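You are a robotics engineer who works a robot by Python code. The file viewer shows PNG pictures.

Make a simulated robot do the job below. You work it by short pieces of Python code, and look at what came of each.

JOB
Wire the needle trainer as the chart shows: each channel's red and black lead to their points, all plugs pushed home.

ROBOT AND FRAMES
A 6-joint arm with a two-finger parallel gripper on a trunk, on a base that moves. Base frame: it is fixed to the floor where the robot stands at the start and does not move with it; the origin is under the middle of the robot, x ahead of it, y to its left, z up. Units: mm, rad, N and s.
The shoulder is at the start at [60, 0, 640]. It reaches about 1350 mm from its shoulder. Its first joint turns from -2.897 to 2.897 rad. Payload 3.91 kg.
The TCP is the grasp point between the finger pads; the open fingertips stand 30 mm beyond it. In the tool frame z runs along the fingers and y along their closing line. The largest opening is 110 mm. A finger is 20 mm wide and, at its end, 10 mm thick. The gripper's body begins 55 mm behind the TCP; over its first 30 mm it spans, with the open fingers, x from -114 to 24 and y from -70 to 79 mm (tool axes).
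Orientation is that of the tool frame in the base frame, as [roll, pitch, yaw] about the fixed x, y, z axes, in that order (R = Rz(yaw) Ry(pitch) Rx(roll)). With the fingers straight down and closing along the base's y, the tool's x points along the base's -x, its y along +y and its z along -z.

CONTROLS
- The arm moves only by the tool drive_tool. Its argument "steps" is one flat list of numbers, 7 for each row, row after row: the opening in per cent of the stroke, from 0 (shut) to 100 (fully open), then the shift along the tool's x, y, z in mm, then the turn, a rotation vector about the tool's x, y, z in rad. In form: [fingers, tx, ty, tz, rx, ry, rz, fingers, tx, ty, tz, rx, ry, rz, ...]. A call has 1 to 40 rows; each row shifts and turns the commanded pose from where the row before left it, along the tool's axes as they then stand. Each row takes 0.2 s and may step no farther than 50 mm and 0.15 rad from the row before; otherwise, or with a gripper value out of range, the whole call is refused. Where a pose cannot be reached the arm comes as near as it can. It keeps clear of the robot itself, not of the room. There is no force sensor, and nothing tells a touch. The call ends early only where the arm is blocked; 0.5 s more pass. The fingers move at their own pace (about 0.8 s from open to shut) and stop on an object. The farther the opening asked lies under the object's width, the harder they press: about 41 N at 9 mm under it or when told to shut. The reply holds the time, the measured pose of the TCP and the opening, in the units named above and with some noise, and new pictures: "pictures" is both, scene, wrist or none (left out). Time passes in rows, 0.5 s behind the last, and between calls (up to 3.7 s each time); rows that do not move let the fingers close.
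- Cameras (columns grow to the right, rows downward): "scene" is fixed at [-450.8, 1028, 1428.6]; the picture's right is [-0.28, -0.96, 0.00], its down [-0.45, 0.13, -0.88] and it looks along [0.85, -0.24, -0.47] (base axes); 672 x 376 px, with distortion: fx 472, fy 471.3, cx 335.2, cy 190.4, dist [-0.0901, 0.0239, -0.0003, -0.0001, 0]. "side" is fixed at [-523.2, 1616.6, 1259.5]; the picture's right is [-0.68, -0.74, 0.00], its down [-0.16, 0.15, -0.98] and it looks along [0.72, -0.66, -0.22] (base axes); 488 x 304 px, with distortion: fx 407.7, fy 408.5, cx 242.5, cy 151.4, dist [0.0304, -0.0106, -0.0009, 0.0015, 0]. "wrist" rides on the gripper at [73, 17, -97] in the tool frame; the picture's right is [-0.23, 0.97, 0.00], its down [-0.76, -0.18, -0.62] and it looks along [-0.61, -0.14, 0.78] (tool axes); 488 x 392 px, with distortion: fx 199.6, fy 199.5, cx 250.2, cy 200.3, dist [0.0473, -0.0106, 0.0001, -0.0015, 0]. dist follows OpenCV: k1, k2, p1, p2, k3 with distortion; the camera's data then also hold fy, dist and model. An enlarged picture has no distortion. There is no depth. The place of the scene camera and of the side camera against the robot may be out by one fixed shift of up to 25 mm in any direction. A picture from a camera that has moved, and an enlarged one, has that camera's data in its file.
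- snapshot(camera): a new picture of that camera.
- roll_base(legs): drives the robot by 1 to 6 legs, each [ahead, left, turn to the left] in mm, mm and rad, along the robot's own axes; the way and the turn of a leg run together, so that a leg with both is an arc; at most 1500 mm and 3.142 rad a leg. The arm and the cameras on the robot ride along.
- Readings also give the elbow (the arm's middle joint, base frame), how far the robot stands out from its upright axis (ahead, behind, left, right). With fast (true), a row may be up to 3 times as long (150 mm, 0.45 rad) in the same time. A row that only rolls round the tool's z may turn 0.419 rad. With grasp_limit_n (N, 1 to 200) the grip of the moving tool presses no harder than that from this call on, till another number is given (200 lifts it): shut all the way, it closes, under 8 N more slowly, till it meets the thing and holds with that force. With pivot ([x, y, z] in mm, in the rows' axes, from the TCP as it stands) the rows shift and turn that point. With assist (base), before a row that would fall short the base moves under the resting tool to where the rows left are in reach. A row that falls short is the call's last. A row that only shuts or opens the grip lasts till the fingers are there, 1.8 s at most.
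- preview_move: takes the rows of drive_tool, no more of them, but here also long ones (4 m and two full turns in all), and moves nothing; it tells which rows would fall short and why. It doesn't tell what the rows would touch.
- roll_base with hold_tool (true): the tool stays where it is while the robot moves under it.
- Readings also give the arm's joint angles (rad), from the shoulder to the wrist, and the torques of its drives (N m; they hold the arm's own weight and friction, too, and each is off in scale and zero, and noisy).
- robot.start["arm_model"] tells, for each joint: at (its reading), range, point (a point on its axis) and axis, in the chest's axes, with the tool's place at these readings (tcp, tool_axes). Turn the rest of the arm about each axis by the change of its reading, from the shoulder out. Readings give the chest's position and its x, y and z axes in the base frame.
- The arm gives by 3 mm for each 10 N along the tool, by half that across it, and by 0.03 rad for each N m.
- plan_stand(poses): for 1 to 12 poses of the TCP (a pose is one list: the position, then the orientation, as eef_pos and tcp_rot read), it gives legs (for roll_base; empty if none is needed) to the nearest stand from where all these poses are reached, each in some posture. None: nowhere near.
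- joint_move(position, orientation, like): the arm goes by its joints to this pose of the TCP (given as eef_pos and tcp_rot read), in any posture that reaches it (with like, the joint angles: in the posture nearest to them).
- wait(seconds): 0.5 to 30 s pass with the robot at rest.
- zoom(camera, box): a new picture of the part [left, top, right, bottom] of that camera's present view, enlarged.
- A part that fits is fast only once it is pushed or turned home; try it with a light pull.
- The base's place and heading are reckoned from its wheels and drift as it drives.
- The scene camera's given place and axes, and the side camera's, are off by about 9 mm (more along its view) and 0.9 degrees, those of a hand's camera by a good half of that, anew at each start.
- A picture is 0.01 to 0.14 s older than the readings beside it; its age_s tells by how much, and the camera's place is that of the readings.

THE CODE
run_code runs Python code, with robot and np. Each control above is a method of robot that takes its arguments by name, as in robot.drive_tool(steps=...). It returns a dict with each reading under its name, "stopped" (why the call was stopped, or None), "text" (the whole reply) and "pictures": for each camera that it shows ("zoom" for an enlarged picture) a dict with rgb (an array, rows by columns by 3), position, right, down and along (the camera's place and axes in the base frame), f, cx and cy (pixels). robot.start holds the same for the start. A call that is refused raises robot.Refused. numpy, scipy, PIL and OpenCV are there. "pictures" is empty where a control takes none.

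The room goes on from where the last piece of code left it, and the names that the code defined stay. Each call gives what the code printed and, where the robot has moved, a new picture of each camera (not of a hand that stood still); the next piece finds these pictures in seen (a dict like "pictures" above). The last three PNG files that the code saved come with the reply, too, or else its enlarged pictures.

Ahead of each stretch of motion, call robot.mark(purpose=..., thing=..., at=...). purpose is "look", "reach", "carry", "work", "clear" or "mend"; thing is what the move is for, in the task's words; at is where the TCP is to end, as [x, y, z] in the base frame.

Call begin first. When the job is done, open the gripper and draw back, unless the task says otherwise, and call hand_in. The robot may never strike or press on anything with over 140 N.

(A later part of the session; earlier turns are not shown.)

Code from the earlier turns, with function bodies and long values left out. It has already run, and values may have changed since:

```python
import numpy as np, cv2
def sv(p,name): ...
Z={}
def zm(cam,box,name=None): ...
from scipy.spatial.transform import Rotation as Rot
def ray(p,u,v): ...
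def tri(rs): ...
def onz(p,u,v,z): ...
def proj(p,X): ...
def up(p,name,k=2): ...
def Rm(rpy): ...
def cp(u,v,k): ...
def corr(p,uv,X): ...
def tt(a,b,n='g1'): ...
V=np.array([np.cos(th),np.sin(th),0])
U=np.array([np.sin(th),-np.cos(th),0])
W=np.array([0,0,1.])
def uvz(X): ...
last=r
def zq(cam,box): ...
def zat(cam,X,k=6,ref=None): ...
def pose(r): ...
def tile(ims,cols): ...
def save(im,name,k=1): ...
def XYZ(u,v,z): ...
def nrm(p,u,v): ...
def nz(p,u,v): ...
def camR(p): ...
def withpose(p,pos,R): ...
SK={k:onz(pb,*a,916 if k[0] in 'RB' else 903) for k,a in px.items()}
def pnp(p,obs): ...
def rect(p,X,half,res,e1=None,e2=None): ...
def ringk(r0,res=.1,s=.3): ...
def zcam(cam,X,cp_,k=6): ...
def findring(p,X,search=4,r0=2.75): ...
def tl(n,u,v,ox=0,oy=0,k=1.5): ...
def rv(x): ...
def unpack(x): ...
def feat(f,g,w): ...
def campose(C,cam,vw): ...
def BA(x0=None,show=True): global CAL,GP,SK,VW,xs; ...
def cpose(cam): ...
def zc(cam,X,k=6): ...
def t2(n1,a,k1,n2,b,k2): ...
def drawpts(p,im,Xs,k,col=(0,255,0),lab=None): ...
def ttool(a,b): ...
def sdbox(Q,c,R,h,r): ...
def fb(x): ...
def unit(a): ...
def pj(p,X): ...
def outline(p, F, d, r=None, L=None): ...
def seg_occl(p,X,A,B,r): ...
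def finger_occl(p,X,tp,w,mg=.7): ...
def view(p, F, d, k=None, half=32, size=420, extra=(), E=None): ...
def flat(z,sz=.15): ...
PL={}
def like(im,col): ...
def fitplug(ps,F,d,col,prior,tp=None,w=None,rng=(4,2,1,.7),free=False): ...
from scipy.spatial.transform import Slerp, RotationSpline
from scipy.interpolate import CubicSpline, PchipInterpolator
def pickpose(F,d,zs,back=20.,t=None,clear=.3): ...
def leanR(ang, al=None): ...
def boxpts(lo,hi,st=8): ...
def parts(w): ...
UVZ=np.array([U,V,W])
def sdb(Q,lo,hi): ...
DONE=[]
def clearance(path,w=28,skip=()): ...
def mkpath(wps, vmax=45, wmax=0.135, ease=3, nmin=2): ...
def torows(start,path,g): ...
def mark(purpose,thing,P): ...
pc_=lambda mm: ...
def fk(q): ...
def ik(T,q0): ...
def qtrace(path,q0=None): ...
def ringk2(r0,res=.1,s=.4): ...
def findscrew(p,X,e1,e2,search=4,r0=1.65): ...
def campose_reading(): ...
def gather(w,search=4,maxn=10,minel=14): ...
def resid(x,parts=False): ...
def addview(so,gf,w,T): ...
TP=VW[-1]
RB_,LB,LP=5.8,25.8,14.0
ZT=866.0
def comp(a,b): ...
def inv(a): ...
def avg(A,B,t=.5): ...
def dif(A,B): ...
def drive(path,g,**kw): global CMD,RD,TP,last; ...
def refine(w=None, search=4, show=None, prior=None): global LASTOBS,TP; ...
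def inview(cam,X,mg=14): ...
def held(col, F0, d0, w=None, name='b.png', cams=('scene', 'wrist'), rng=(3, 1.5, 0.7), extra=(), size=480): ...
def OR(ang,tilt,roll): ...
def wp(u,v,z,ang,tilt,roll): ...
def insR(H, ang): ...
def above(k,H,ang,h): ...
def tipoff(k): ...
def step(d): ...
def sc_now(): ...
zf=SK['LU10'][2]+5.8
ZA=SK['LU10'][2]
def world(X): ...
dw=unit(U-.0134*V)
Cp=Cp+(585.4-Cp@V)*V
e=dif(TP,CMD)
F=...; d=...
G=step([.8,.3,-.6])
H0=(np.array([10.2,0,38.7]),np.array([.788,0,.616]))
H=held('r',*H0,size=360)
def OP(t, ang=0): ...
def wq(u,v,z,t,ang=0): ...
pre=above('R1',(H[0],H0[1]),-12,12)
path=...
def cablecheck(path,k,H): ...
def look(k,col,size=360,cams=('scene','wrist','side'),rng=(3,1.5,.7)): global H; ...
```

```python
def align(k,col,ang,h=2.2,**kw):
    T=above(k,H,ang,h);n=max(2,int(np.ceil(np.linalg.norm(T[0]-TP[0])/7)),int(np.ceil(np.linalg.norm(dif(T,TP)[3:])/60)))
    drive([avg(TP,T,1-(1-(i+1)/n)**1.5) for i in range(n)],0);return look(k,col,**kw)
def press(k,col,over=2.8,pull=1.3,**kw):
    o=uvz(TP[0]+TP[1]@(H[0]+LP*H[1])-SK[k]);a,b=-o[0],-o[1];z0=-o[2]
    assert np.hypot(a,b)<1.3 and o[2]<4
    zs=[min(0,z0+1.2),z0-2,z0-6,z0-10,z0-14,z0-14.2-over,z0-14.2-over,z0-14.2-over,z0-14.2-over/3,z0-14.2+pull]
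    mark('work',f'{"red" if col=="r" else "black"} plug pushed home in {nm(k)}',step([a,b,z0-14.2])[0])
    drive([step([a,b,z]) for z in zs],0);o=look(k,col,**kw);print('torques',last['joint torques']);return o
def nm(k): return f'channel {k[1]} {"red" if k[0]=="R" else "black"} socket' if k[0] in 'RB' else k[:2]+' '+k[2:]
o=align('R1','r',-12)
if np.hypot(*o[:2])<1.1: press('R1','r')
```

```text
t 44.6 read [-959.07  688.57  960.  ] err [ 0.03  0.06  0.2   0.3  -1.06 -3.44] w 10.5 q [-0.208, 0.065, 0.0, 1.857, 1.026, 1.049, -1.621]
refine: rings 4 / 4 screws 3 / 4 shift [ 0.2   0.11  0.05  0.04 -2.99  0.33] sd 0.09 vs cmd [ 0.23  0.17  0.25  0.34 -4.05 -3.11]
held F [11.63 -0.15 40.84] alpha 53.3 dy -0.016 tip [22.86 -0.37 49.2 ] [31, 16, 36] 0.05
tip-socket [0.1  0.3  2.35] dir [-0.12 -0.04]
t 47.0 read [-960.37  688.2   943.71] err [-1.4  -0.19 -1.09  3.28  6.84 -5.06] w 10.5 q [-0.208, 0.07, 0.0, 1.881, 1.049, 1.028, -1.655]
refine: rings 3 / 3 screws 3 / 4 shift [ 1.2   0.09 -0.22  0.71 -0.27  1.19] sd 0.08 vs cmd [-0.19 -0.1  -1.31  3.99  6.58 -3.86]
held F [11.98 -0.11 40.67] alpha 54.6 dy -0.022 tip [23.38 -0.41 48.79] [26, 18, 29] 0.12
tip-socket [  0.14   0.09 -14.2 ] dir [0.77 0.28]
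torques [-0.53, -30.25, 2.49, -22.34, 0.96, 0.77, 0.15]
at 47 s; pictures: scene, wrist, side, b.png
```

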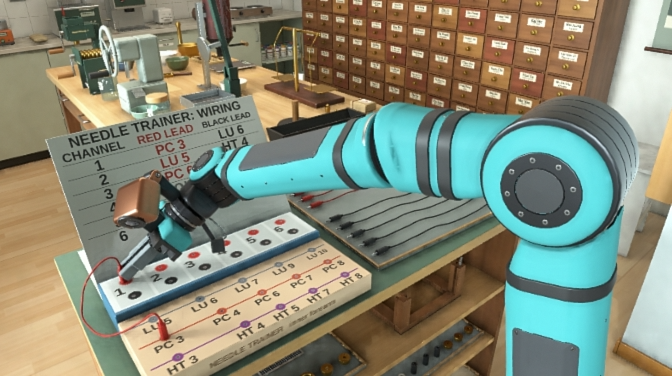

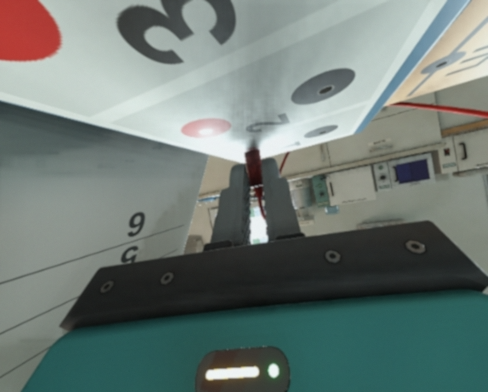

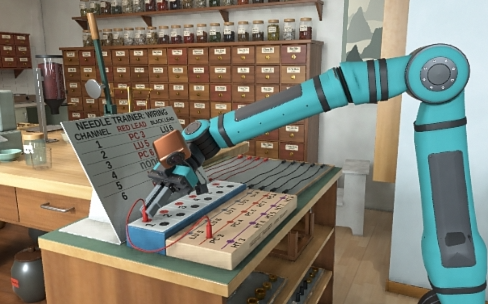

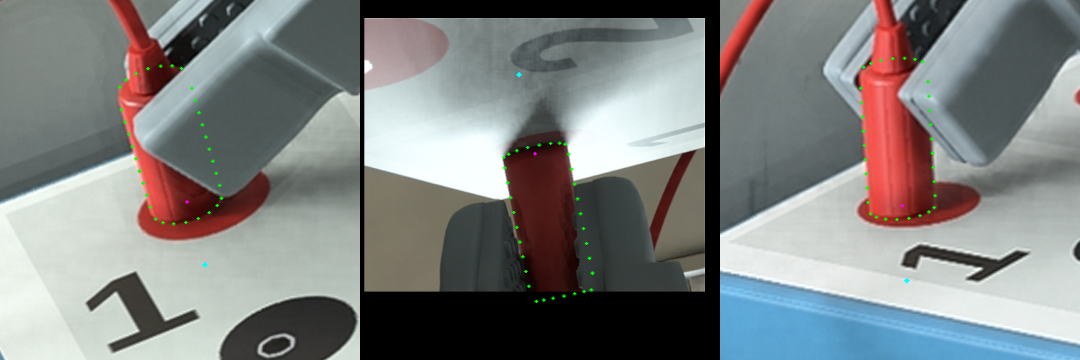

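```python
for k in PL: F,d=PL[k];F=F+XYZ(1.4,-.8,0);F[2]=871.9;PL[k]=(F,unit(-U+.057*V))
def release_path(dv=0):
    l=-TP[1][:,2].copy();l[2]=0;l=unit(l)
    return [step([0,0,-.8])]*2,(TP[0]+16*l+32*W+dv*V,TP[1])
def to_tray(k,sock,what):
    DONE.append(sock);G=pickpose(*PL[k],ZT,back=22);pre=(G[0]+24*W,G[1]);hold,out=release_path()
    u,v,z=uvz(out[0]);u1,v1,z1=uvz(pre[0]);l=uvz(-TP[1][:,2]);a0=np.degrees(np.arctan2(l[1],l[0]))
    vm=min((v+v1)/2,630)
    path=mkpath([TP,out,wp(u+.2*(u1-u),v+.5*(vm-v),1035,a0-4,47,28),wp(u+.6*(u1-u),vm,1050,-16,42,95),wp(u+.95*(u1-u),v1-.15*(v1-vm),985,-7,38,160),pre],vmax=40,wmax=.143)
    c=clearance(path[4:],26);print(len(path),c);Q=qtrace(path)
    assert min(x[0] for x in c.values())>8 and Q[:,5].max()<1.95
    mark('reach',what,pre[0]);drive(hold+path,[pc_(22)]*8+[pc_(26)]*(len(path)-6))
def sight(F,d,col,z,cams=('scene','wrist'),rng=(4,2,1,.7),sz=.3,size=360):
    refine();ps=[zc(c,F-8*d,5 if c=='wrist' else 6) for c in cams]
    F,d,inf=fitplug(ps,F,d,col,flat(z,sz),TP,last['width'],rng=rng);print('plug',uvz(F),uvz(d),inf['n'],inf['med'])
    save(np.hstack([view(p,F,d,size=size) for p in ps]),'a.png');return F,d
to_tray('r4','R1','red lead for channel 2')
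F,d=sight(*PL['r4'],'r',871.9)
```

```text
26 {'fing': (24.3, 'tray', 21), 'hand': (82.7, 'tray', 21), 'brown': (33.4, 'tray', 21), 'cam': (104.2, 'chart', 21), 'wrist': (120.7, 'tray', 21)}
q min [-0.2  -0.08  0.    1.54  0.62  1.04 -1.65] max [0.4  0.3  0.   1.87 1.04 1.58 1.12] step [0.03 0.05 0.   0.04 0.05 0.03 0.17]
t 54.1 read [-504.64  755.72  920.41] err [ 0.12  2.33  0.32 -6.67  5.34  2.5 ] w 25.5 q [0.394, 0.295, 0.0, 1.559, 0.62, 1.553, 1.129]
refine: rings 2 / 2 screws 5 / 5 shift [-0.76  0.23 -0.51  1.13  1.43 -0.86] sd 0.3 vs cmd [-0.65  2.56 -0.19 -5.54  6.78  1.65]
plug [-537.46  755.69  872.04] [-1.    0.02  0.  ] [52, 52] 0.14
at 54 s; pictures: scene, wrist, side, a.png
```

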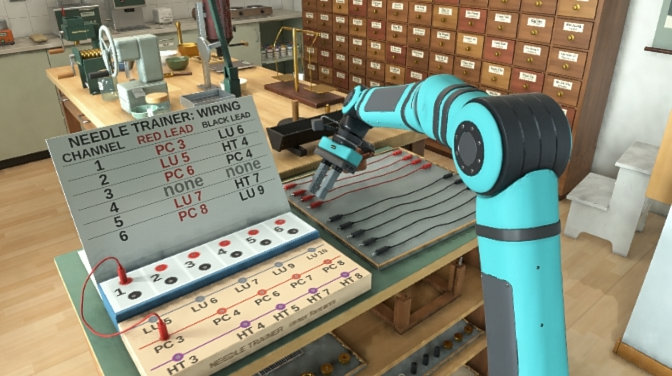

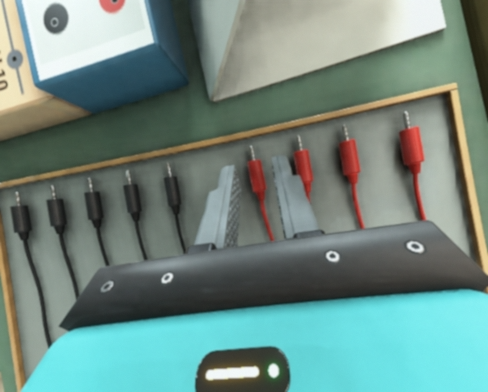

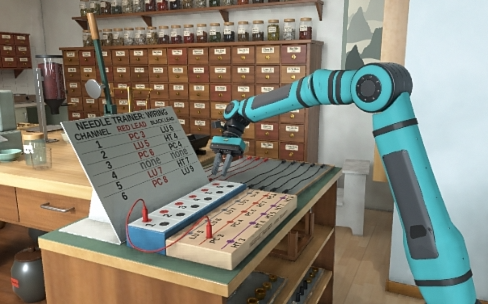

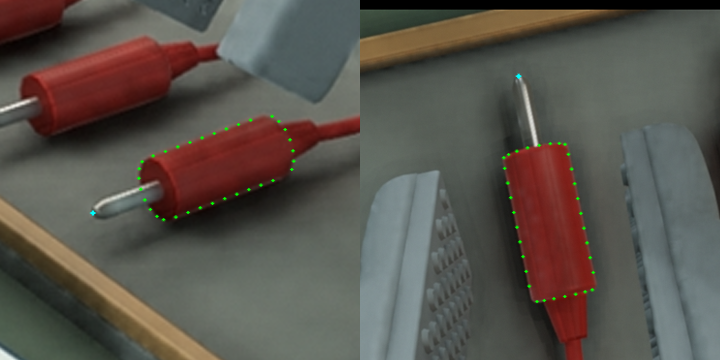

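```python
def grasp(F,d,zs,col,back=21.5,g=26,clear=0.,cams=('scene','wrist'),**kw):
    global H
    G=pickpose(F,d,zs,back=back,clear=clear,**kw);h=TP[0][2]-G[0][2]
    drive([(G[0]+h*.75*W,G[1]),(G[0]+h*.42*W,G[1]),(G[0]+h*.15*W,G[1]),G,G,G,G],[pc_(g)]*5+[0,0])
    refine();H=held(col,*H0,size=360,cams=cams)
    hh=(H[0]-[-10,0,30])@[.616,0,-.788];bk=(H[0]-[-10,0,30])@[.788,0,.616];print('axis over corner',round(hh,1),'back',round(bk,1))
    return 9.5<last['width']<12.5 and hh>4 and 18<bk<25
def carry_high(k,ang,land,what):
    u,v,z=uvz(TP[0]);pre=above(k,(H[0],H0[1]),ang,12);u1,v1,z1=uvz(pre[0]);tu,tv=land[0]-25,land[1]-65
    path=mkpath([TP,wp(u,v,z+30,-4,38,176),wp(u+10,v-2,1100,-20,38,112),wp(u+5,v-15,1245,-38,38,60),wp((u+tu)/2+20,(v+tv)/2-20,1305,-38,40,32),wp(tu+28,tv+6,1287,-32,42,15),wp(tu-25,tv,1225,-25,45,8),
        wp(tu+.6*(u1-tu),tv+.35*(v1-tv),1105,-12+ang/2,50,0),wp(tu+.92*(u1-tu),tv+.82*(v1-tv),z1+50,ang,51,0),pre],vmax=32,wmax=.143)
    c=clearance(path[2:],11);print(len(path),c);Q=qtrace(path)
    assert min(x[0] for x in c.values())>8 and Q[:,5].max()<1.97
    mark('carry',what,pre[0]);drive(path,0)
ok=grasp(F,d,ZT,'r')
if ok:
    carry_high('LU5',-6,(-675,540),'red lead plug to LU 5');look('LU5','r')
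```

```text
t 56.0 read [-505.59  753.3   896.47] err [ -0.22  -1.65   0.67  -1.46 -10.46   1.07] w 10.5 q [0.391, 0.304, 0.0, 1.587, 0.6, 1.531, 1.08]
refine: rings 0 / 0 screws 6 / 6 shift [1.13 0.04 0.45 0.31 0.4  0.6 ] sd 0.47 vs cmd [  0.91  -1.6    1.12  -1.15 -10.07   1.67]
held F [10.93  0.3  39.95] alpha 50.8 dy 0.006 tip [21.78  0.39 48.79] [33, 16] 0.1
axis over corner 5.0 back 22.6
40 {'fing': (20.7, 'box', 37), 'hand': (60.1, 'box', 37), 'brown': (63.0, 'tray', 0), 'cam': (45.7, 'arm', 37), 'wrist': (91.7, 'box', 37)}
q min [-0.23 -0.35  0.    1.1   0.6   1.1  -1.68] max [0.42 0.31 0.   2.02 1.   1.68 1.08] step [0.05 0.05 0.   0.07 0.02 0.05 0.12]
t 65.1 read [-952.18  583.99  957.76] err [-1.03  1.01  2.64  3.36  4.92 -1.76] w 10.5 q [-0.227, -0.082, 0.0, 2.014, 1.0, 1.098, -1.682]
refine: rings 4 / 5 screws 3 / 3 shift [ 0.73 -0.28 -0.75  0.73 -2.79 -0.32] sd 0.05 vs cmd [-0.3   0.73  1.89  4.1   2.13 -2.07]
held F [10.45  0.25 40.4 ] alpha 51.6 dy 0.016 tip [21.42  0.48 49.09] [33, 15, 27] 0.08
tip-socket [-1.15  0.87 14.06] dir [-0.62 -0.64]
at 65 s; pictures: scene, wrist, side, b.png
```

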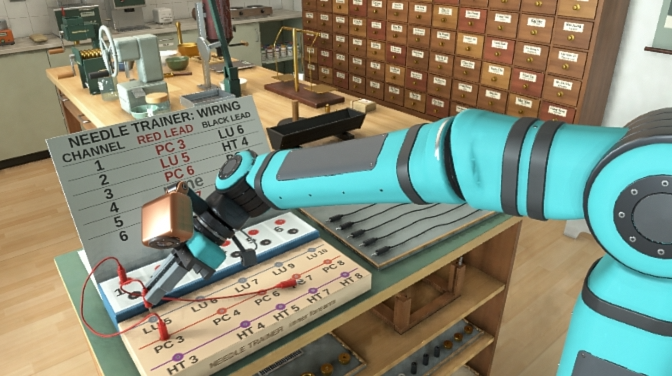

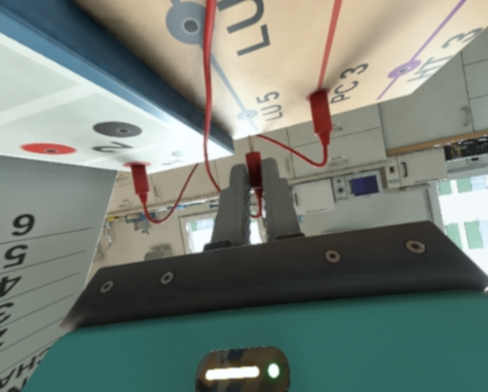

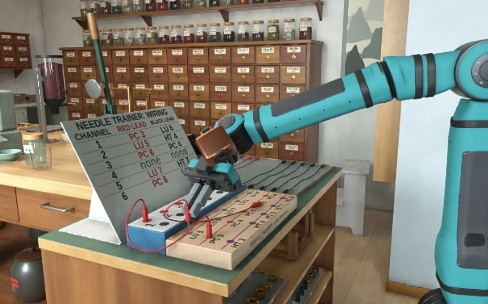

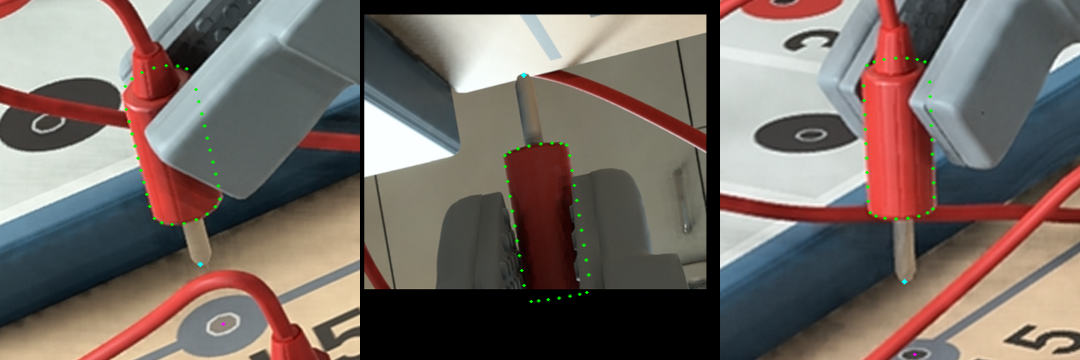

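```python
o=align('LU5','r',-6)
```

```text
t 65.8 read [-950.82  582.83  945.5 ] err [-0.02  0.48  0.11 -3.21  4.78 -0.41] w 10.5 q [-0.229, -0.08, 0.0, 2.033, 1.0, 1.08, -1.707]
refine: rings 2 / 4 screws 3 / 4 shift [ 1.03 -0.73 -0.52  1.38 -4.06 -0.02] sd 0.08 vs cmd [ 1.01 -0.26 -0.4  -1.83  0.72 -0.44]
held F [10.32  0.1  40.65] alpha 51.4 dy 0.009 tip [21.26  0.23 49.38] [32, 15, 34] 0.13
tip-socket [ 0.68 -0.05  1.76] dir [-0.19  0.33]
at 66 s; pictures: scene, wrist, side, b.png
```

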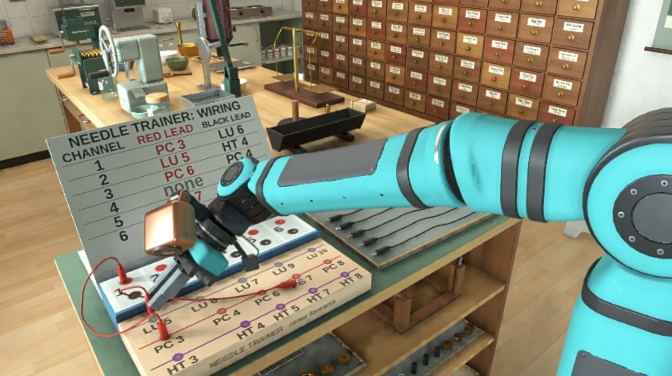

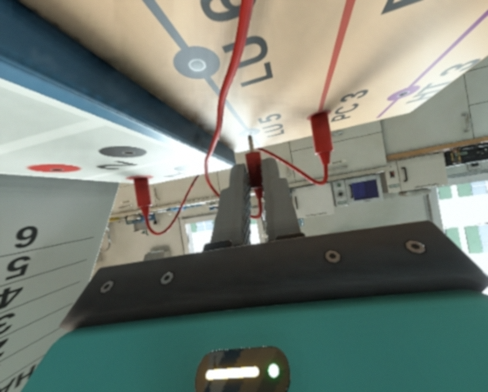

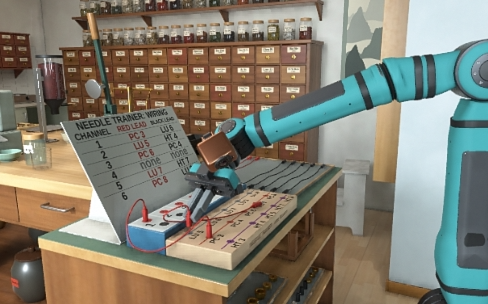

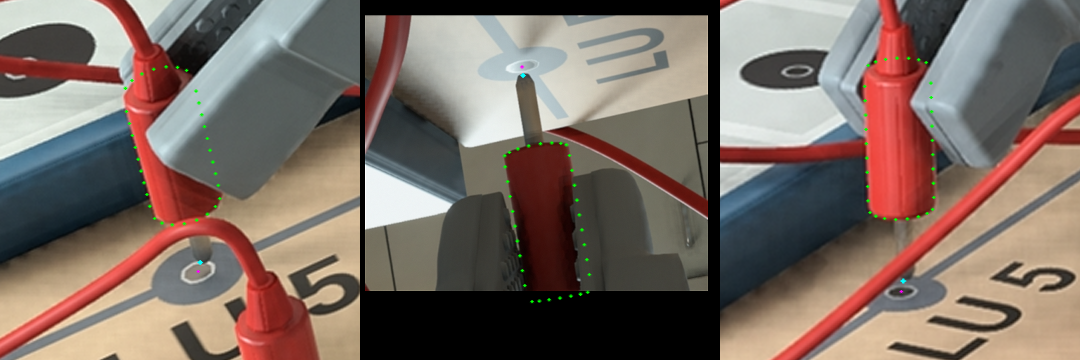

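```python
o=press('LU5','r')
def findfree(px,col,zs,dirguess=None,name='c.png'):
    z=zs+5.9;Y=onz(sc_now(),*px,z);p=zc('scene',Y)
    im,g=rect(p,Y,35,.25);m=like(im,col);m=(m>1.0) if col=='r' else (m>-np.log(62))
    m=cv2.morphologyEx(m.astype('u1'),cv2.MORPH_OPEN,cv2.getStructuringElement(cv2.MORPH_ELLIPSE,(37,37)))
    n,lab,st,ce=cv2.connectedComponentsWithStats(m);i=1+np.argmin(np.linalg.norm(ce[1:]-140,axis=1));c=Y+(ce[i][0]-140)*.25*U-(ce[i][1]-140)*.25*V
    best=None
    for a in ([dirguess] if dirguess is not None else (-30,-10,10,30)):
        d=U*np.cos(np.radians(a))+V*np.sin(np.radians(a));F,d,inf=fitplug([p],c+13*d,d,col,flat(z,.05),rng=(4,2.5,1.5,.7))
        sc=inf['n'][0]/(inf['med']+.1)
        if best is None or sc>best[0]: best=(sc,F,d,inf)
    _,F,d,inf=best;print('free plug',uvz(F),uvz(d),inf['n'],inf['med']);save(view(p,F,d,size=360),name);return F,d
F,d=findfree((288,284),'r',ZA)
```

```text
t 68.3 read [-951.97  582.72  929.88] err [-1.5   0.58 -0.44 -1.12  3.34 -1.67] w 10.5 q [-0.23, -0.073, 0.0, 2.054, 1.014, 1.059, -1.733]
refine: rings 1 / 1 screws 3 / 4 shift [ 0.81 -0.7  -0.79  2.86  0.33  0.78] sd 0.15 vs cmd [-0.69 -0.12 -1.22  1.74  3.67 -0.89]
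held F [10.67  0.05 40.31] alpha 53.0 dy 0.001 tip [21.85  0.07 48.73] [29, 16, 31] 0.12
tip-socket [  0.03   0.05 -14.08] dir [1.27 0.71]
torques [-0.7, -20.42, 2.1, -22.16, 1.09, 0.37, 0.07]
free plug [-751.61  510.57  901.67] [ 0.94 -0.35  0.  ] [49] 0.05
at 68 s; pictures: scene, wrist, side, b.png, c.png
```

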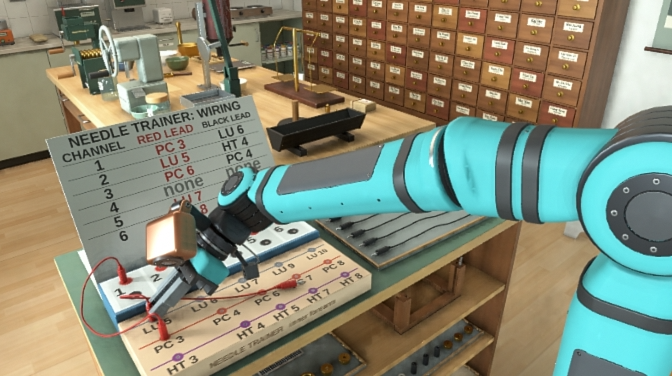

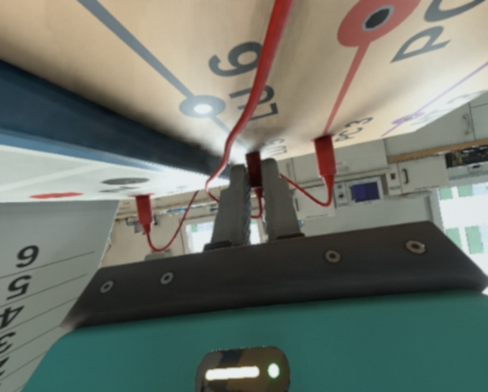

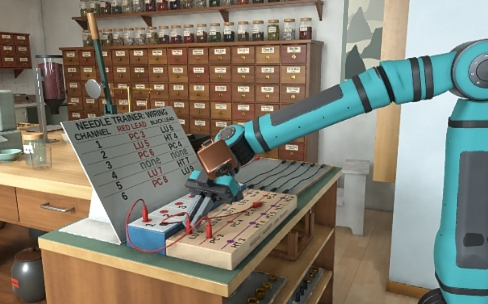

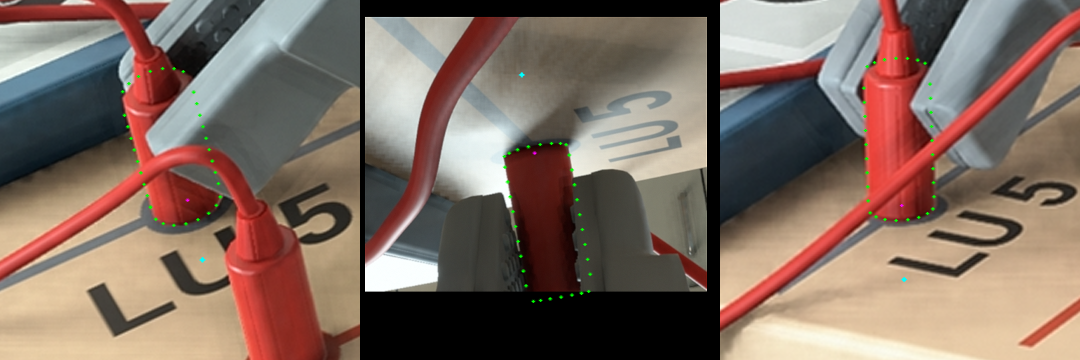

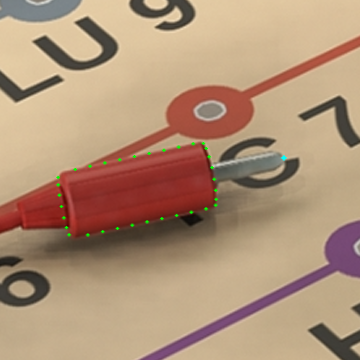

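```python
def to_free(F,d,zs,sock,what,g=26,top=None,minc=5,**kw):
    DONE.append(sock);G=pickpose(F,d,zs,back=22,**kw);pre=(G[0]+24*W,G[1]);hold,out=release_path()
    a,b=uvz(out[0]),uvz(pre[0]);zt=top or max(a[2],b[2])+42
    m1=a+.3*(b-a);m1[2]=zt;m2=a+.8*(b-a);m2[2]=zt-3
    path=mkpath([TP,out,(XYZ(*m1),avg(TP,pre,.25)[1]),(XYZ(*m2),avg(TP,pre,.8)[1]),pre],vmax=38,wmax=.143)
    c=clearance(path[4:],g);c2=clearance([G],g);print(len(path),c,c2);Q=qtrace(path)
    assert min(x[0] for x in c.values())>minc and min(v[0] for k,v in c2.items() if k!='fing')>minc and c2['fing'][0]>-.5 and np.abs(Q[:,5]).max()<1.95
    mark('reach',what,pre[0]);drive(hold+path,[pc_(22)]*8+[pc_(g)]*(len(path)-6))
to_free(F,d,ZA,'LU5','free plug of the channel 2 red lead')
F,d=sight(F,d,'r',ZA+5.9)
```

```text
16 {'fing': (24.3, 'arm', 11), 'hand': (69.2, 'box', 11), 'brown': (33.4, 'arm', 11), 'cam': (132.4, 'arm', 0), 'wrist': (115.5, 'box', 11)} {'fing': (0.3, 'arm', 0), 'hand': (45.6, 'box', 0), 'brown': (9.4, 'arm', 0), 'cam': (150.3, 'arm', 0), 'wrist': (93.2, 'box', 0)}
q min [-0.42 -0.13  0.    1.81 -0.46  1.07 -1.73] max [-0.2  -0.03  0.    2.05  1.01  1.74 -0.77] step [0.03 0.02 0.   0.05 0.17 0.07 0.14]
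t 72.6 read [-785.61  522.28  951.51] err [-3.5   0.24  1.64 -0.78 -1.61  0.62] w 25.6 q [-0.424, -0.037, 0.0, 1.909, -0.466, 1.747, -0.764]
refine: rings 10 / 10 screws 0 / 1 shift [ 1.09  0.3   0.16  0.24 -1.71  1.11] sd 0.16 vs cmd [-2.41  0.54  1.8  -0.54 -3.33  1.73]
plug [-751.58  510.91  901.48] [ 0.94 -0.35  0.  ] [41, 52] 0.12
at 73 s; pictures: scene, wrist, side, a.png
```

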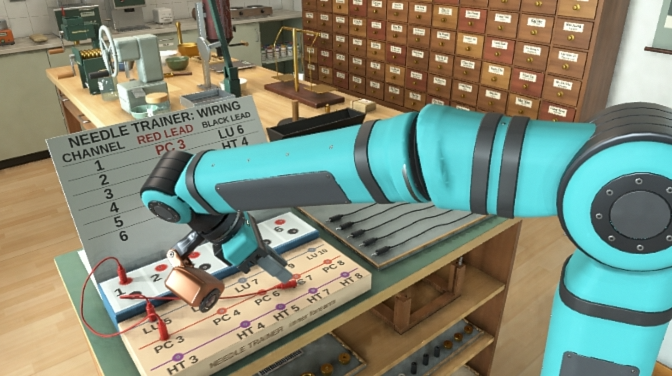

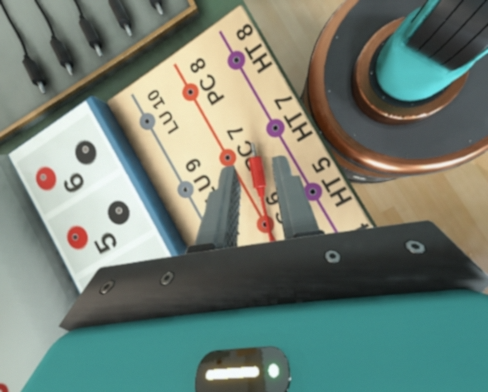

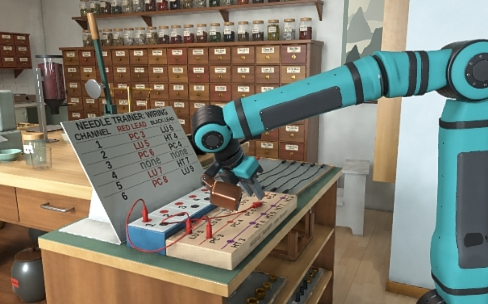

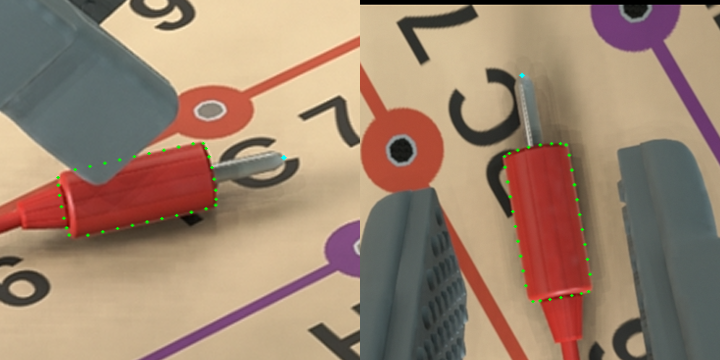

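```python
def carry2(k,ang,k1,mids,what,lift=(-6,0,26),vmax=38,minc=8):
    pre=above(k,(H[0],H0[1]),ang,12)
    path=mkpath([TP,(TP[0]+XYZ(*lift),TP[1])]+[wq(*m) for m in mids]+[pre],vmax=vmax,wmax=.143)
    c=clearance(path[2:],11);print(len(path),c);Q=qtrace(path)
    top=SK[k1]+34*W;sp=max(np.linalg.norm(P+R@(H[0]-34*H[1])-top) for P,R in path[3:]);print('span',round(sp))
    assert min(x[0] for x in c.values())>minc and Q[:,5].max()<1.97 and sp<312
    mark('carry',what,pre[0]);drive(path,0)
ok=grasp(F,d,ZA,'r')
if ok:
    carry2('R2',-14,'LU5',[(-840,530,1080,-10,-14),(-970,560,1195,20,-10),(-1040,630,1150,38,-14),(-1010,705,1075,47,-20),(-935,710,1030,51,-18)],'red lead plug to channel 2 red socket');look('R2','r')
```

```text
t 74.4 read [-781.11  522.1   926.09] err [ 0.5  -0.1   0.53 -1.83 -3.54  0.2 ] w 10.7 q [-0.417, -0.026, 0.0, 1.95, -0.464, 1.702, -0.749]
refine: rings 10 / 10 screws 0 / 1 shift [ 0.52  0.07 -0.37  0.26 -0.1   0.69] sd 0.11 vs cmd [ 1.02 -0.04  0.16 -1.56 -3.64  0.89]
held F [ 9.2 -0.4 38.8] alpha 51.5 dy -0.003 tip [20.15 -0.44 47.52] [15, 12] 0.04
axis over corner 4.9 back 20.6
23 {'fing': (30.8, 'box', 20), 'hand': (54.6, 'chart', 20), 'brown': (67.9, 'PC3', 0), 'cam': (43.6, 'box', 20), 'wrist': (98.9, 'box', 20)}
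q min [-0.44 -0.11  0.    1.42 -0.46  1.02 -1.64] max [-0.11  0.07  0.    1.94  0.98  1.75 -0.75] step [0.06 0.03 0.   0.06 0.1  0.11 0.11]
span 256
t 79.4 read [-896.52  685.54  966.78] err [-0.17 -0.67 -0.38 -1.62  4.11 -0.79] w 10.7 q [-0.113, 0.03, 0.0, 1.874, 0.99, 1.096, -1.641]
refine: rings 4 / 4 screws 3 / 4 shift [ 0.44  0.03  0.09  1.92 -0.36  1.51] sd 0.07 vs cmd [ 0.27 -0.64 -0.29  0.29  3.74  0.72]
held F [ 9.5   0.06 38.12] alpha 52.0 dy 0.002 tip [20.54  0.09 46.73] [24, 12, 34] 0.08
tip-socket [ 0.69 -1.29 11.98] dir [-0.18 -0.13]
at 79 s; pictures: scene, wrist, side, b.png
```

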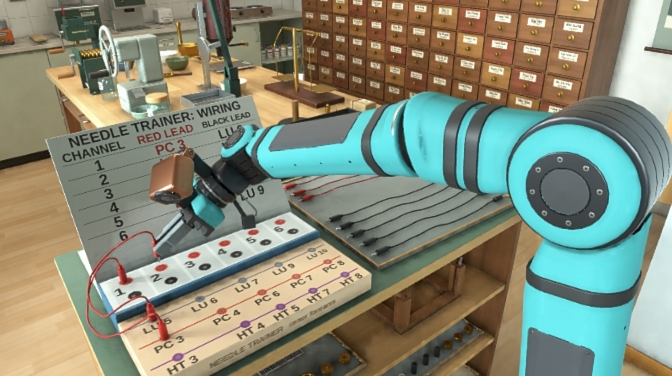

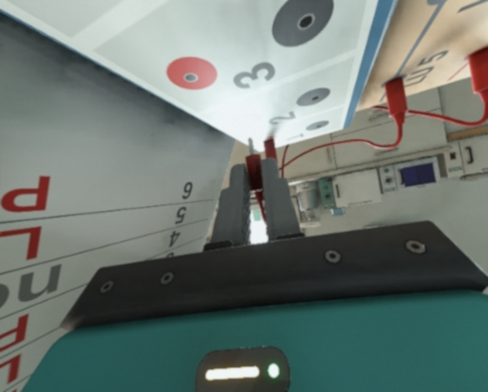

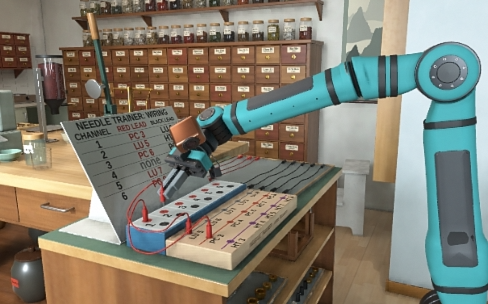

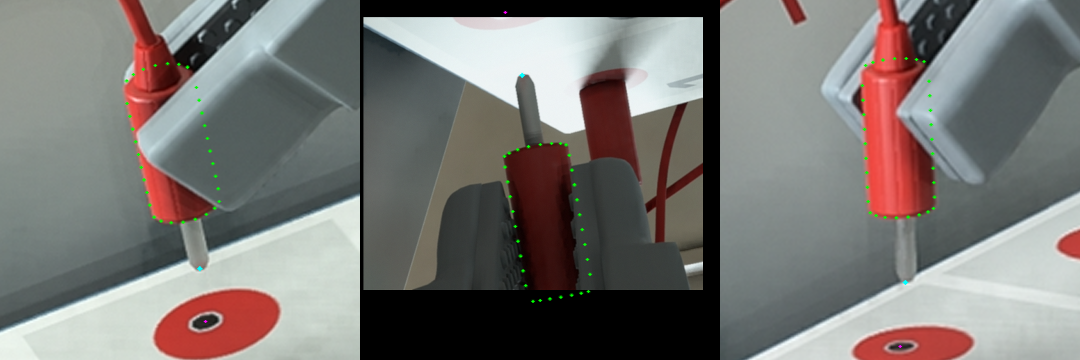

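```python
def plug_in(k,col,ang):
    o=align(k,col,ang)
    if np.hypot(*o[:2])<1.1 and o[2]<4: o=press(k,col);return o[2]<-13.6
    print('not aligned');return False
ok=plug_in('R2','r',-14);print(ok)
```

```text
t 80.2 read [-897.02  687.6   958.19] err [-0.11  0.85  1.04 -4.37  2.92 -1.76] w 10.7 q [-0.115, 0.037, 0.0, 1.885, 0.995, 1.086, -1.655]
refine: rings 3 / 3 screws 3 / 4 shift [ 0.74 -0.44 -1.01  1.75 -0.23  2.58] sd 0.07 vs cmd [ 0.63  0.41  0.03 -2.62  2.68  0.82]
held F [ 9.38  0.18 38.39] alpha 51.9 dy 0.008 tip [20.4   0.29 47.02] [24, 12, 34] 0.1
tip-socket [0.15 0.15 2.22] dir [-0.34 -0.41]
t 82.4 read [-897.33  687.11  941.85] err [-0.89  0.1  -0.21 -2.22  0.05 -0.31] w 10.7 q [-0.115, 0.045, 0.0, 1.908, 1.011, 1.072, -1.684]
refine: rings 3 / 3 screws 3 / 4 shift [ 0.75 -0.1  -1.16  0.57  2.02  1.85] sd 0.08 vs cmd [-0.14  0.   -1.38 -1.65  2.06  1.54]
held F [ 9.58 -0.08 38.17] alpha 52.9 dy -0.009 tip [20.74 -0.21 46.62] [18, 12, 29] 0.12
tip-socket [  0.38   0.25 -14.27] dir [0.67 0.19]
torques [2.16, -27.05, 2.49, -23.03, 1.17, -0.28, -0.05]
True
at 82 s; pictures: scene, wrist, side, b.png
```

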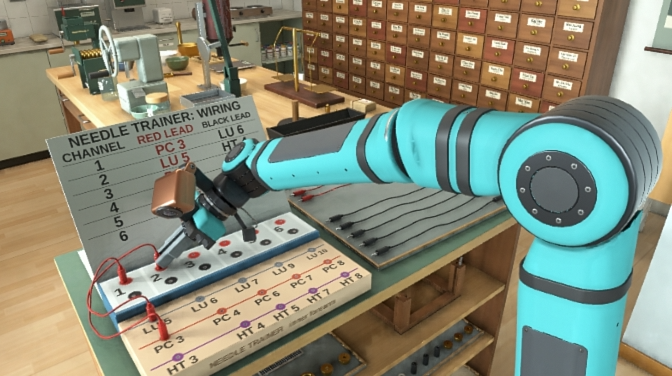

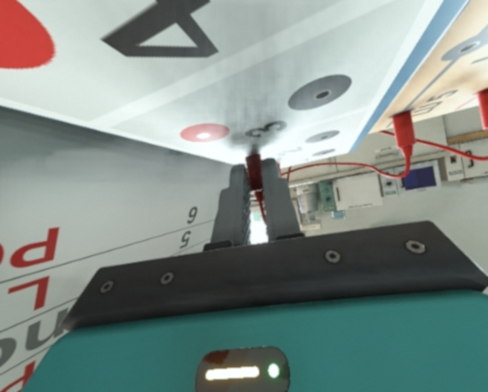

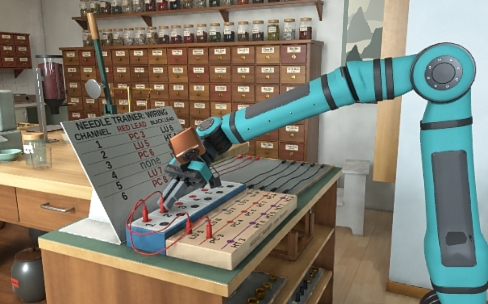

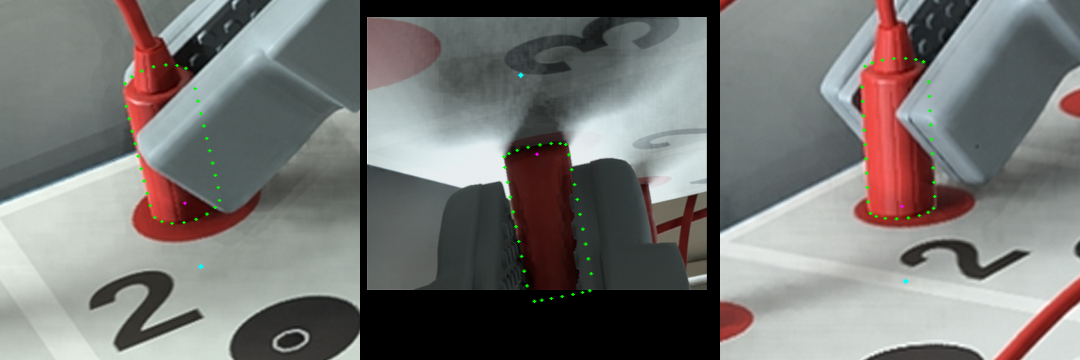

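```python
for k,(u,v) in {'b1':(-543.2,676.3),'b2':(-545.6,636.4),'b3':(-548.1,596.6),'b4':(-550.6,556.7),'b5':(-553.1,517.2)}.items(): PL[k]=(XYZ(u,v,871.9),unit(-U+.06*V))
to_tray('b1','R2','black lead for channel 1')
F,d=sight(*PL['b1'],'b',871.9,rng=(2.5,1.5,1,.7))
```

```text
25 {'fing': (24.3, 'tray', 20), 'hand': (82.7, 'tray', 20), 'brown': (33.4, 'tray', 20), 'cam': (112.6, 'box', 0), 'wrist': (120.7, 'tray', 20)}
q min [-0.11 -0.07  0.    1.68  0.61  1.09 -1.68] max [0.43 0.18 0.   1.9  1.   1.57 1.07] step [0.03 0.03 0.   0.02 0.04 0.03 0.17]
t 89.2 read [-510.55  674.5   923.2 ] err [ 0.11  0.15  3.1   1.59 -1.6  -2.  ] w 25.6 q [0.435, 0.164, 0.0, 1.728, 0.609, 1.532, 1.075]
refine: rings 2 / 2 screws 8 / 8 shift [ 0.37 -0.82 -0.02  1.28  1.69  0.23] sd 0.23 vs cmd [ 0.48 -0.67  3.08  2.87  0.1  -1.76]
plug [-542.45  676.96  871.77] [-1.    0.05  0.  ] [52, 52] 0.16
at 89 s; pictures: scene, wrist, side, a.png
```

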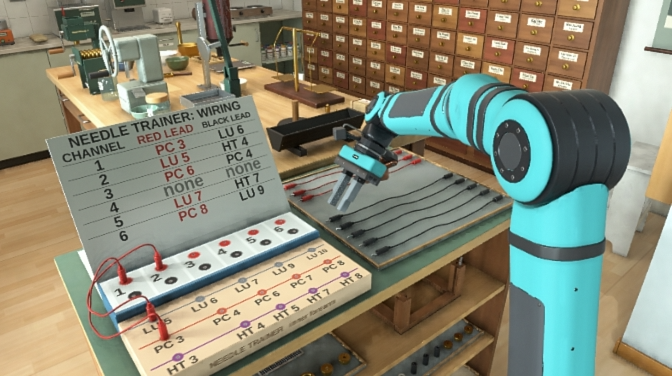

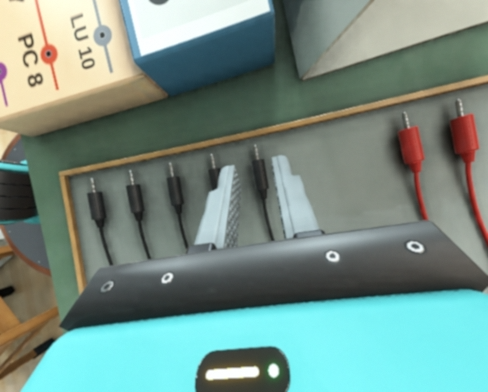

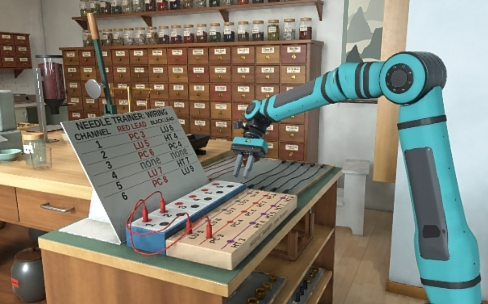

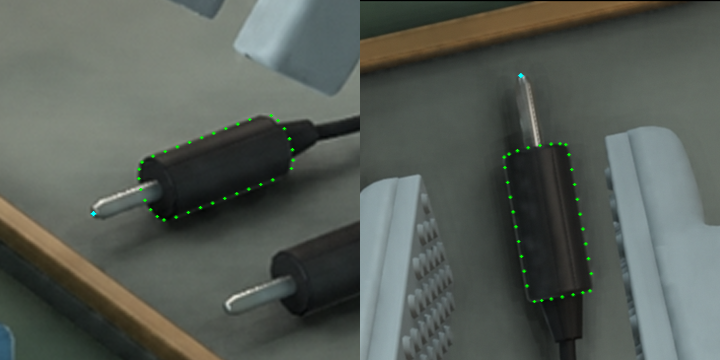

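```python
def mkpath(wps,vmax=45,wmax=.135,ease=3,nmin=2,vfun=None):
    Ps=np.array([p for p,r in wps]);Rs=Rot.from_matrix([r for p,r in wps])
    seg=np.maximum(np.linalg.norm(np.diff(Ps,axis=0),axis=1)/vmax,(Rs[:-1].inv()*Rs[1:]).magnitude()/wmax)+1e-6;s=np.r_[0,np.cumsum(seg)]
    fp=PchipInterpolator(s,Ps@UVZ.T);fr=Slerp(s,Rs);ss=np.linspace(0,s[-1],600);pp=fp(ss);rr=fr(ss)
    vm=vmax if vfun is None else np.array([vfun(p) for p in pp[1:]])
    c=np.r_[0,np.cumsum(np.maximum(np.linalg.norm(np.diff(pp,axis=0),axis=1)/vm,(rr[:-1].inv()*rr[1:]).magnitude()/wmax)+1e-9)]
    n=nmin
    while True:
        k=np.arange(1,n+1);v=np.minimum(1,np.minimum(k,n+1-k)/(ease+1.))
        if v.sum()>=c[-1]: break
        n+=1
    si=np.clip(np.interp(np.cumsum(v)/v.sum()*c[-1],c,ss),0,s[-1])
    return [(fp(t)@UVZ,fr(t).as_matrix()) for t in si]
def carry_high(k,ang,land,what,f1=.55,minc=8):
    u,v,z=uvz(TP[0]);pre=above(k,(H[0],H0[1]),ang,12);u1,v1,z1=uvz(pre[0]);tu,tv=land[0]-10,land[1]-52
    wps=[TP,wp(u,v,z+30,-4,38,176),wp(u+20,v-2,1100,-20,38,112),wp(u+25,v-15,1245,-38,38,60),wp((u+tu)/2+25,(v+tv)/2-18,1300,-38,40,32),wp(tu+25,tv+6,1285,-32,42,15),wp(tu-22,tv,1225,-25,45,8),
        wp(tu+f1*(u1-tu),tv+.35*(v1-tv),1105,-12+ang/2,50,0),wp(tu+.92*(u1-tu),tv+.85*(v1-tv),z1+55,ang,51,0),pre]
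    path=mkpath(wps,vmax=40,wmax=.143,vfun=lambda p:np.interp(p[2],[1080,1200,1260,1290],[44,20,20,27]) if p[0]>u-50 else np.interp(p[2],[1000,1230],[38,27]))
    c=clearance(path[2:],11);print(len(path),c);Q=qtrace(path)
    assert min(x[0] for x in c.values())>minc and Q[:,5].max()<1.97
    return path
def go(path,purpose,what,g=0):
    mark(purpose,what,path[-1][0])
    if len(path)>40: # keep it one flowing call: thin the slow ends a little
        print('rows',len(path))
    drive(path,g)
ok=grasp(F,d,ZT,'b')
if ok: path=carry_high('B1',-4,(-675,528),'')
```

```text
t 91.1 read [-509.48  675.98  895.82] err [ 0.92  0.66  0.02  0.05  1.33 -4.02] w 10.2 q [0.435, 0.182, 0.0, 1.758, 0.609, 1.503, 1.044]
refine: rings 0 / 0 screws 7 / 7 shift [ 0.49 -0.29 -0.16  0.84  0.18 -0.23] sd 0.43 vs cmd [ 1.41  0.37 -0.15  0.89  1.51 -4.25]
held F [11.26  0.16 39.46] alpha 51.2 dy -0.001 tip [22.16  0.14 48.24] [29, 16] 0.18
axis over corner 5.6 back 22.6
42 {'fing': (28.8, 'R1', 39), 'hand': (41.1, 'R2', 39), 'brown': (73.7, 'tray', 0), 'cam': (45.6, 'box', 39), 'wrist': (97.5, 'R2', 39)}
q min [-0.22 -0.34  0.    1.25  0.61  1.15 -1.68] max [0.49 0.19 0.   1.89 0.98 1.7  1.03] step [0.05 0.05 0.   0.06 0.02 0.05 0.12]
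at 91 s; pictures: scene, wrist, side, b.png
```

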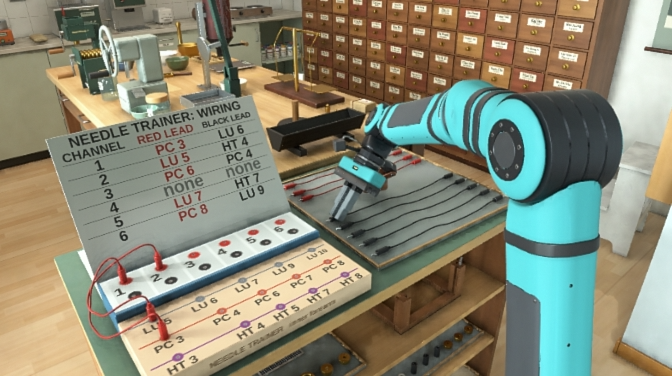

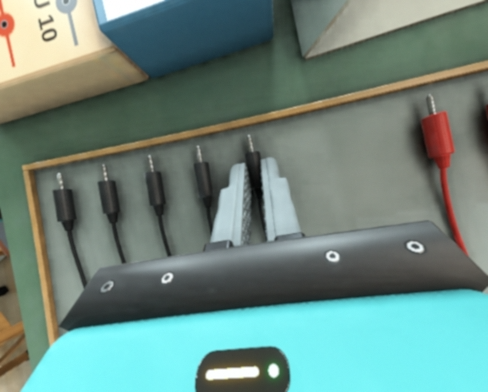

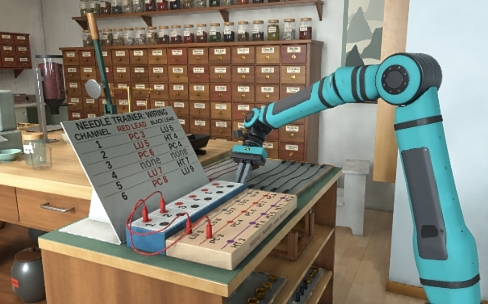

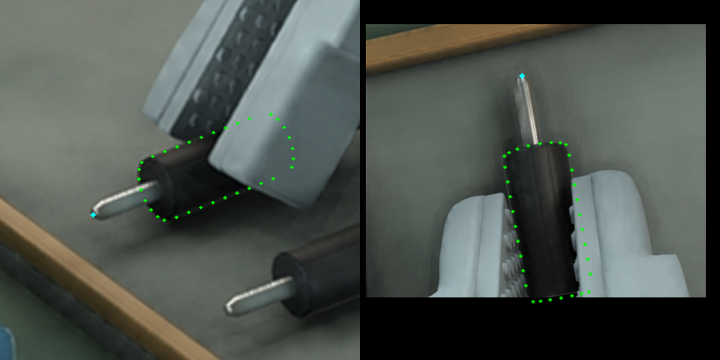

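```python
def carry_high(k,ang,land,what,f1=.55,minc=8,vb=.35):
    u,v,z=uvz(TP[0]);pre=above(k,(H[0],H0[1]),ang,12);u1,v1,z1=uvz(pre[0]);tu,tv=land[0]-10,land[1]-52
    wps=[TP,wp(u,v,z+30,-4,38,176),wp(u+20,v-2,1100,-20,38,112),wp(u+25,v-15,1245,-38,38,60),wp((u+tu)/2+25,(v+tv)/2-18,1300,-38,40,32),wp(tu+25,tv+6,1285,-32,42,15),wp(tu-22,tv,1225,-25,45,8),
        wp(tu+f1*(u1-tu),tv+vb*(v1-tv),1105,-12+ang/2,50,0),wp(tu+.92*(u1-tu),tv+.85*(v1-tv),z1+55,ang,51,0),pre]
    for sp in np.arange(1,1.3,.02):
        path=mkpath(wps,vmax=40,wmax=.143,vfun=lambda p:min(48,sp*(np.interp(p[2],[1080,1200,1260,1290],[44,20,20,27]) if p[0]>u-50 else np.interp(p[2],[1000,1230],[38,27]))))
        if len(path)<=40: break
    c=clearance(path[2:],11);c2=clearance([above(k,H,ang,-14)],22);print(len(path),c,c2);Q=qtrace(path)
    assert min(x[0] for x in c.values())>minc and Q[:,5].max()<1.97 and min(x[0] for x in c2.values())>3
    mark('carry',what,pre[0]);drive(path,0)
carry_high('B1',-8,(-675,528),'black lead plug to channel 1 black socket');look('B1','b',rng=(2,1.2,.7))
```

```text
40 {'fing': (29.0, 'R1', 37), 'hand': (42.7, 'R2', 37), 'brown': (75.1, 'tray', 0), 'cam': (45.6, 'box', 37), 'wrist': (100.8, 'R2', 37)} {'fing': (6.9, 'box', 0), 'hand': (22.8, 'R2', 0), 'brown': (94.8, 'LU5', 0), 'cam': (21.7, 'box', 0), 'wrist': (76.8, 'box', 0)}
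q min [-0.22 -0.34  0.    1.24  0.61  1.09 -1.64] max [0.49 0.19 0.   1.9  0.98 1.7  1.03] step [0.05 0.05 0.   0.06 0.03 0.05 0.12]
t 100.2 read [-965.32  640.97  967.02] err [-4.26  0.77 -2.14 -1.3  -8.75  0.31] w 10.2 q [-0.234, 0.002, 0.0, 1.904, 0.976, 1.082, -1.627]
refine: rings 2 / 2 screws 4 / 4 shift [ 0.43 -1.28 -0.75  2.44 -0.22  1.07] sd 0.11 vs cmd [-3.83 -0.51 -2.88  1.15 -8.97  1.37]
held F [11.43 -0.13 39.08] alpha 51.0 dy -0.005 tip [22.31 -0.19 47.89] [23, 16, 28] 0.09
tip-socket [-3.2  -0.16  9.01] dir [-0.43  0.47]
at 100 s; pictures: scene, wrist, side, b.png
```

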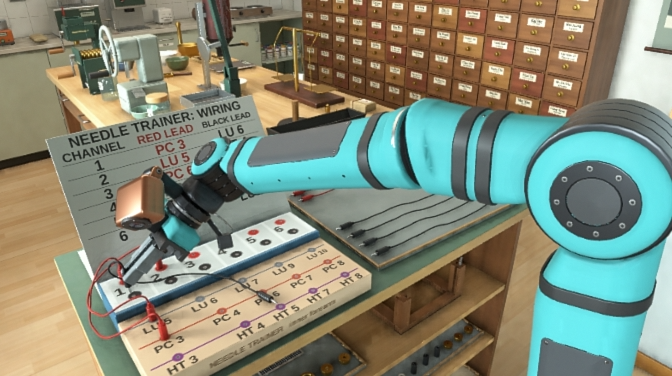

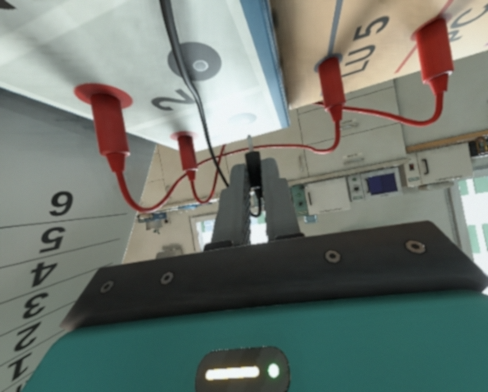

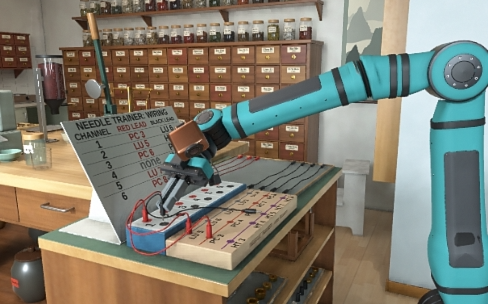

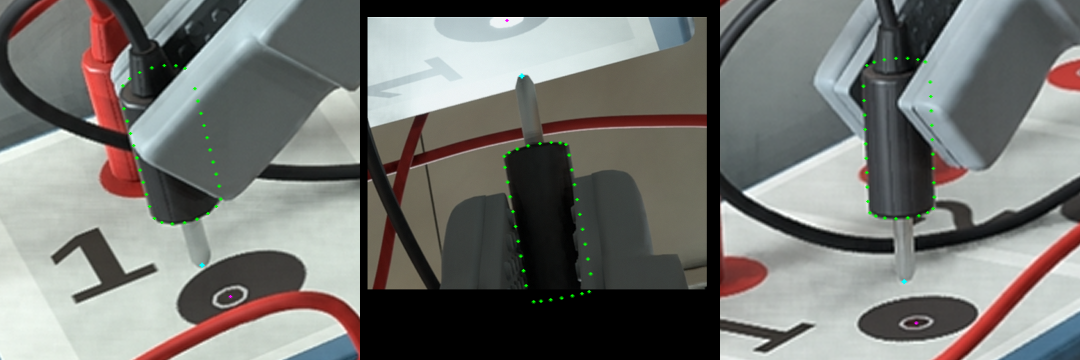

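```python
def plug_in(k,col,ang,rng=None):
    rng=rng or ((2,1.2,.7) if col=='b' else (3,1.5,.7))
    o=align(k,col,ang,rng=rng)
    if np.hypot(*o[:2])<1.1 and o[2]<4: o=press(k,col,rng=rng);return o[2]<-13.6
    print('not aligned');return False
ok=plug_in('B1','b',-8);print(ok)
Y=onz(sc_now(),265,296,ZA+5.9);Z['f']=zc('scene',Y,5);save(Z['f']['rgb'],'c.png')
```

```text
t 101.6 read [-959.92  640.23  961.7 ] err [ 2.14  0.03  2.03 -1.33  0.88  0.73] w 10.2 q [-0.227, 0.003, 0.0, 1.911, 0.969, 1.086, -1.63]
refine: rings 2 / 2 screws 4 / 4 shift [ 0.18 -0.39 -1.41  2.76 -0.55  1.99] sd 0.12 vs cmd [ 2.31 -0.36  0.62  1.43  0.34  2.72]
held F [11.4  -0.03 39.04] alpha 50.6 dy 0.003 tip [22.22  0.02 47.92] [22, 16, 26] 0.07
tip-socket [ 2.18 -0.56  2.89] dir [-0.44 -0.33]
not aligned
False
at 102 s; pictures: scene, wrist, side, b.png, c.png
```

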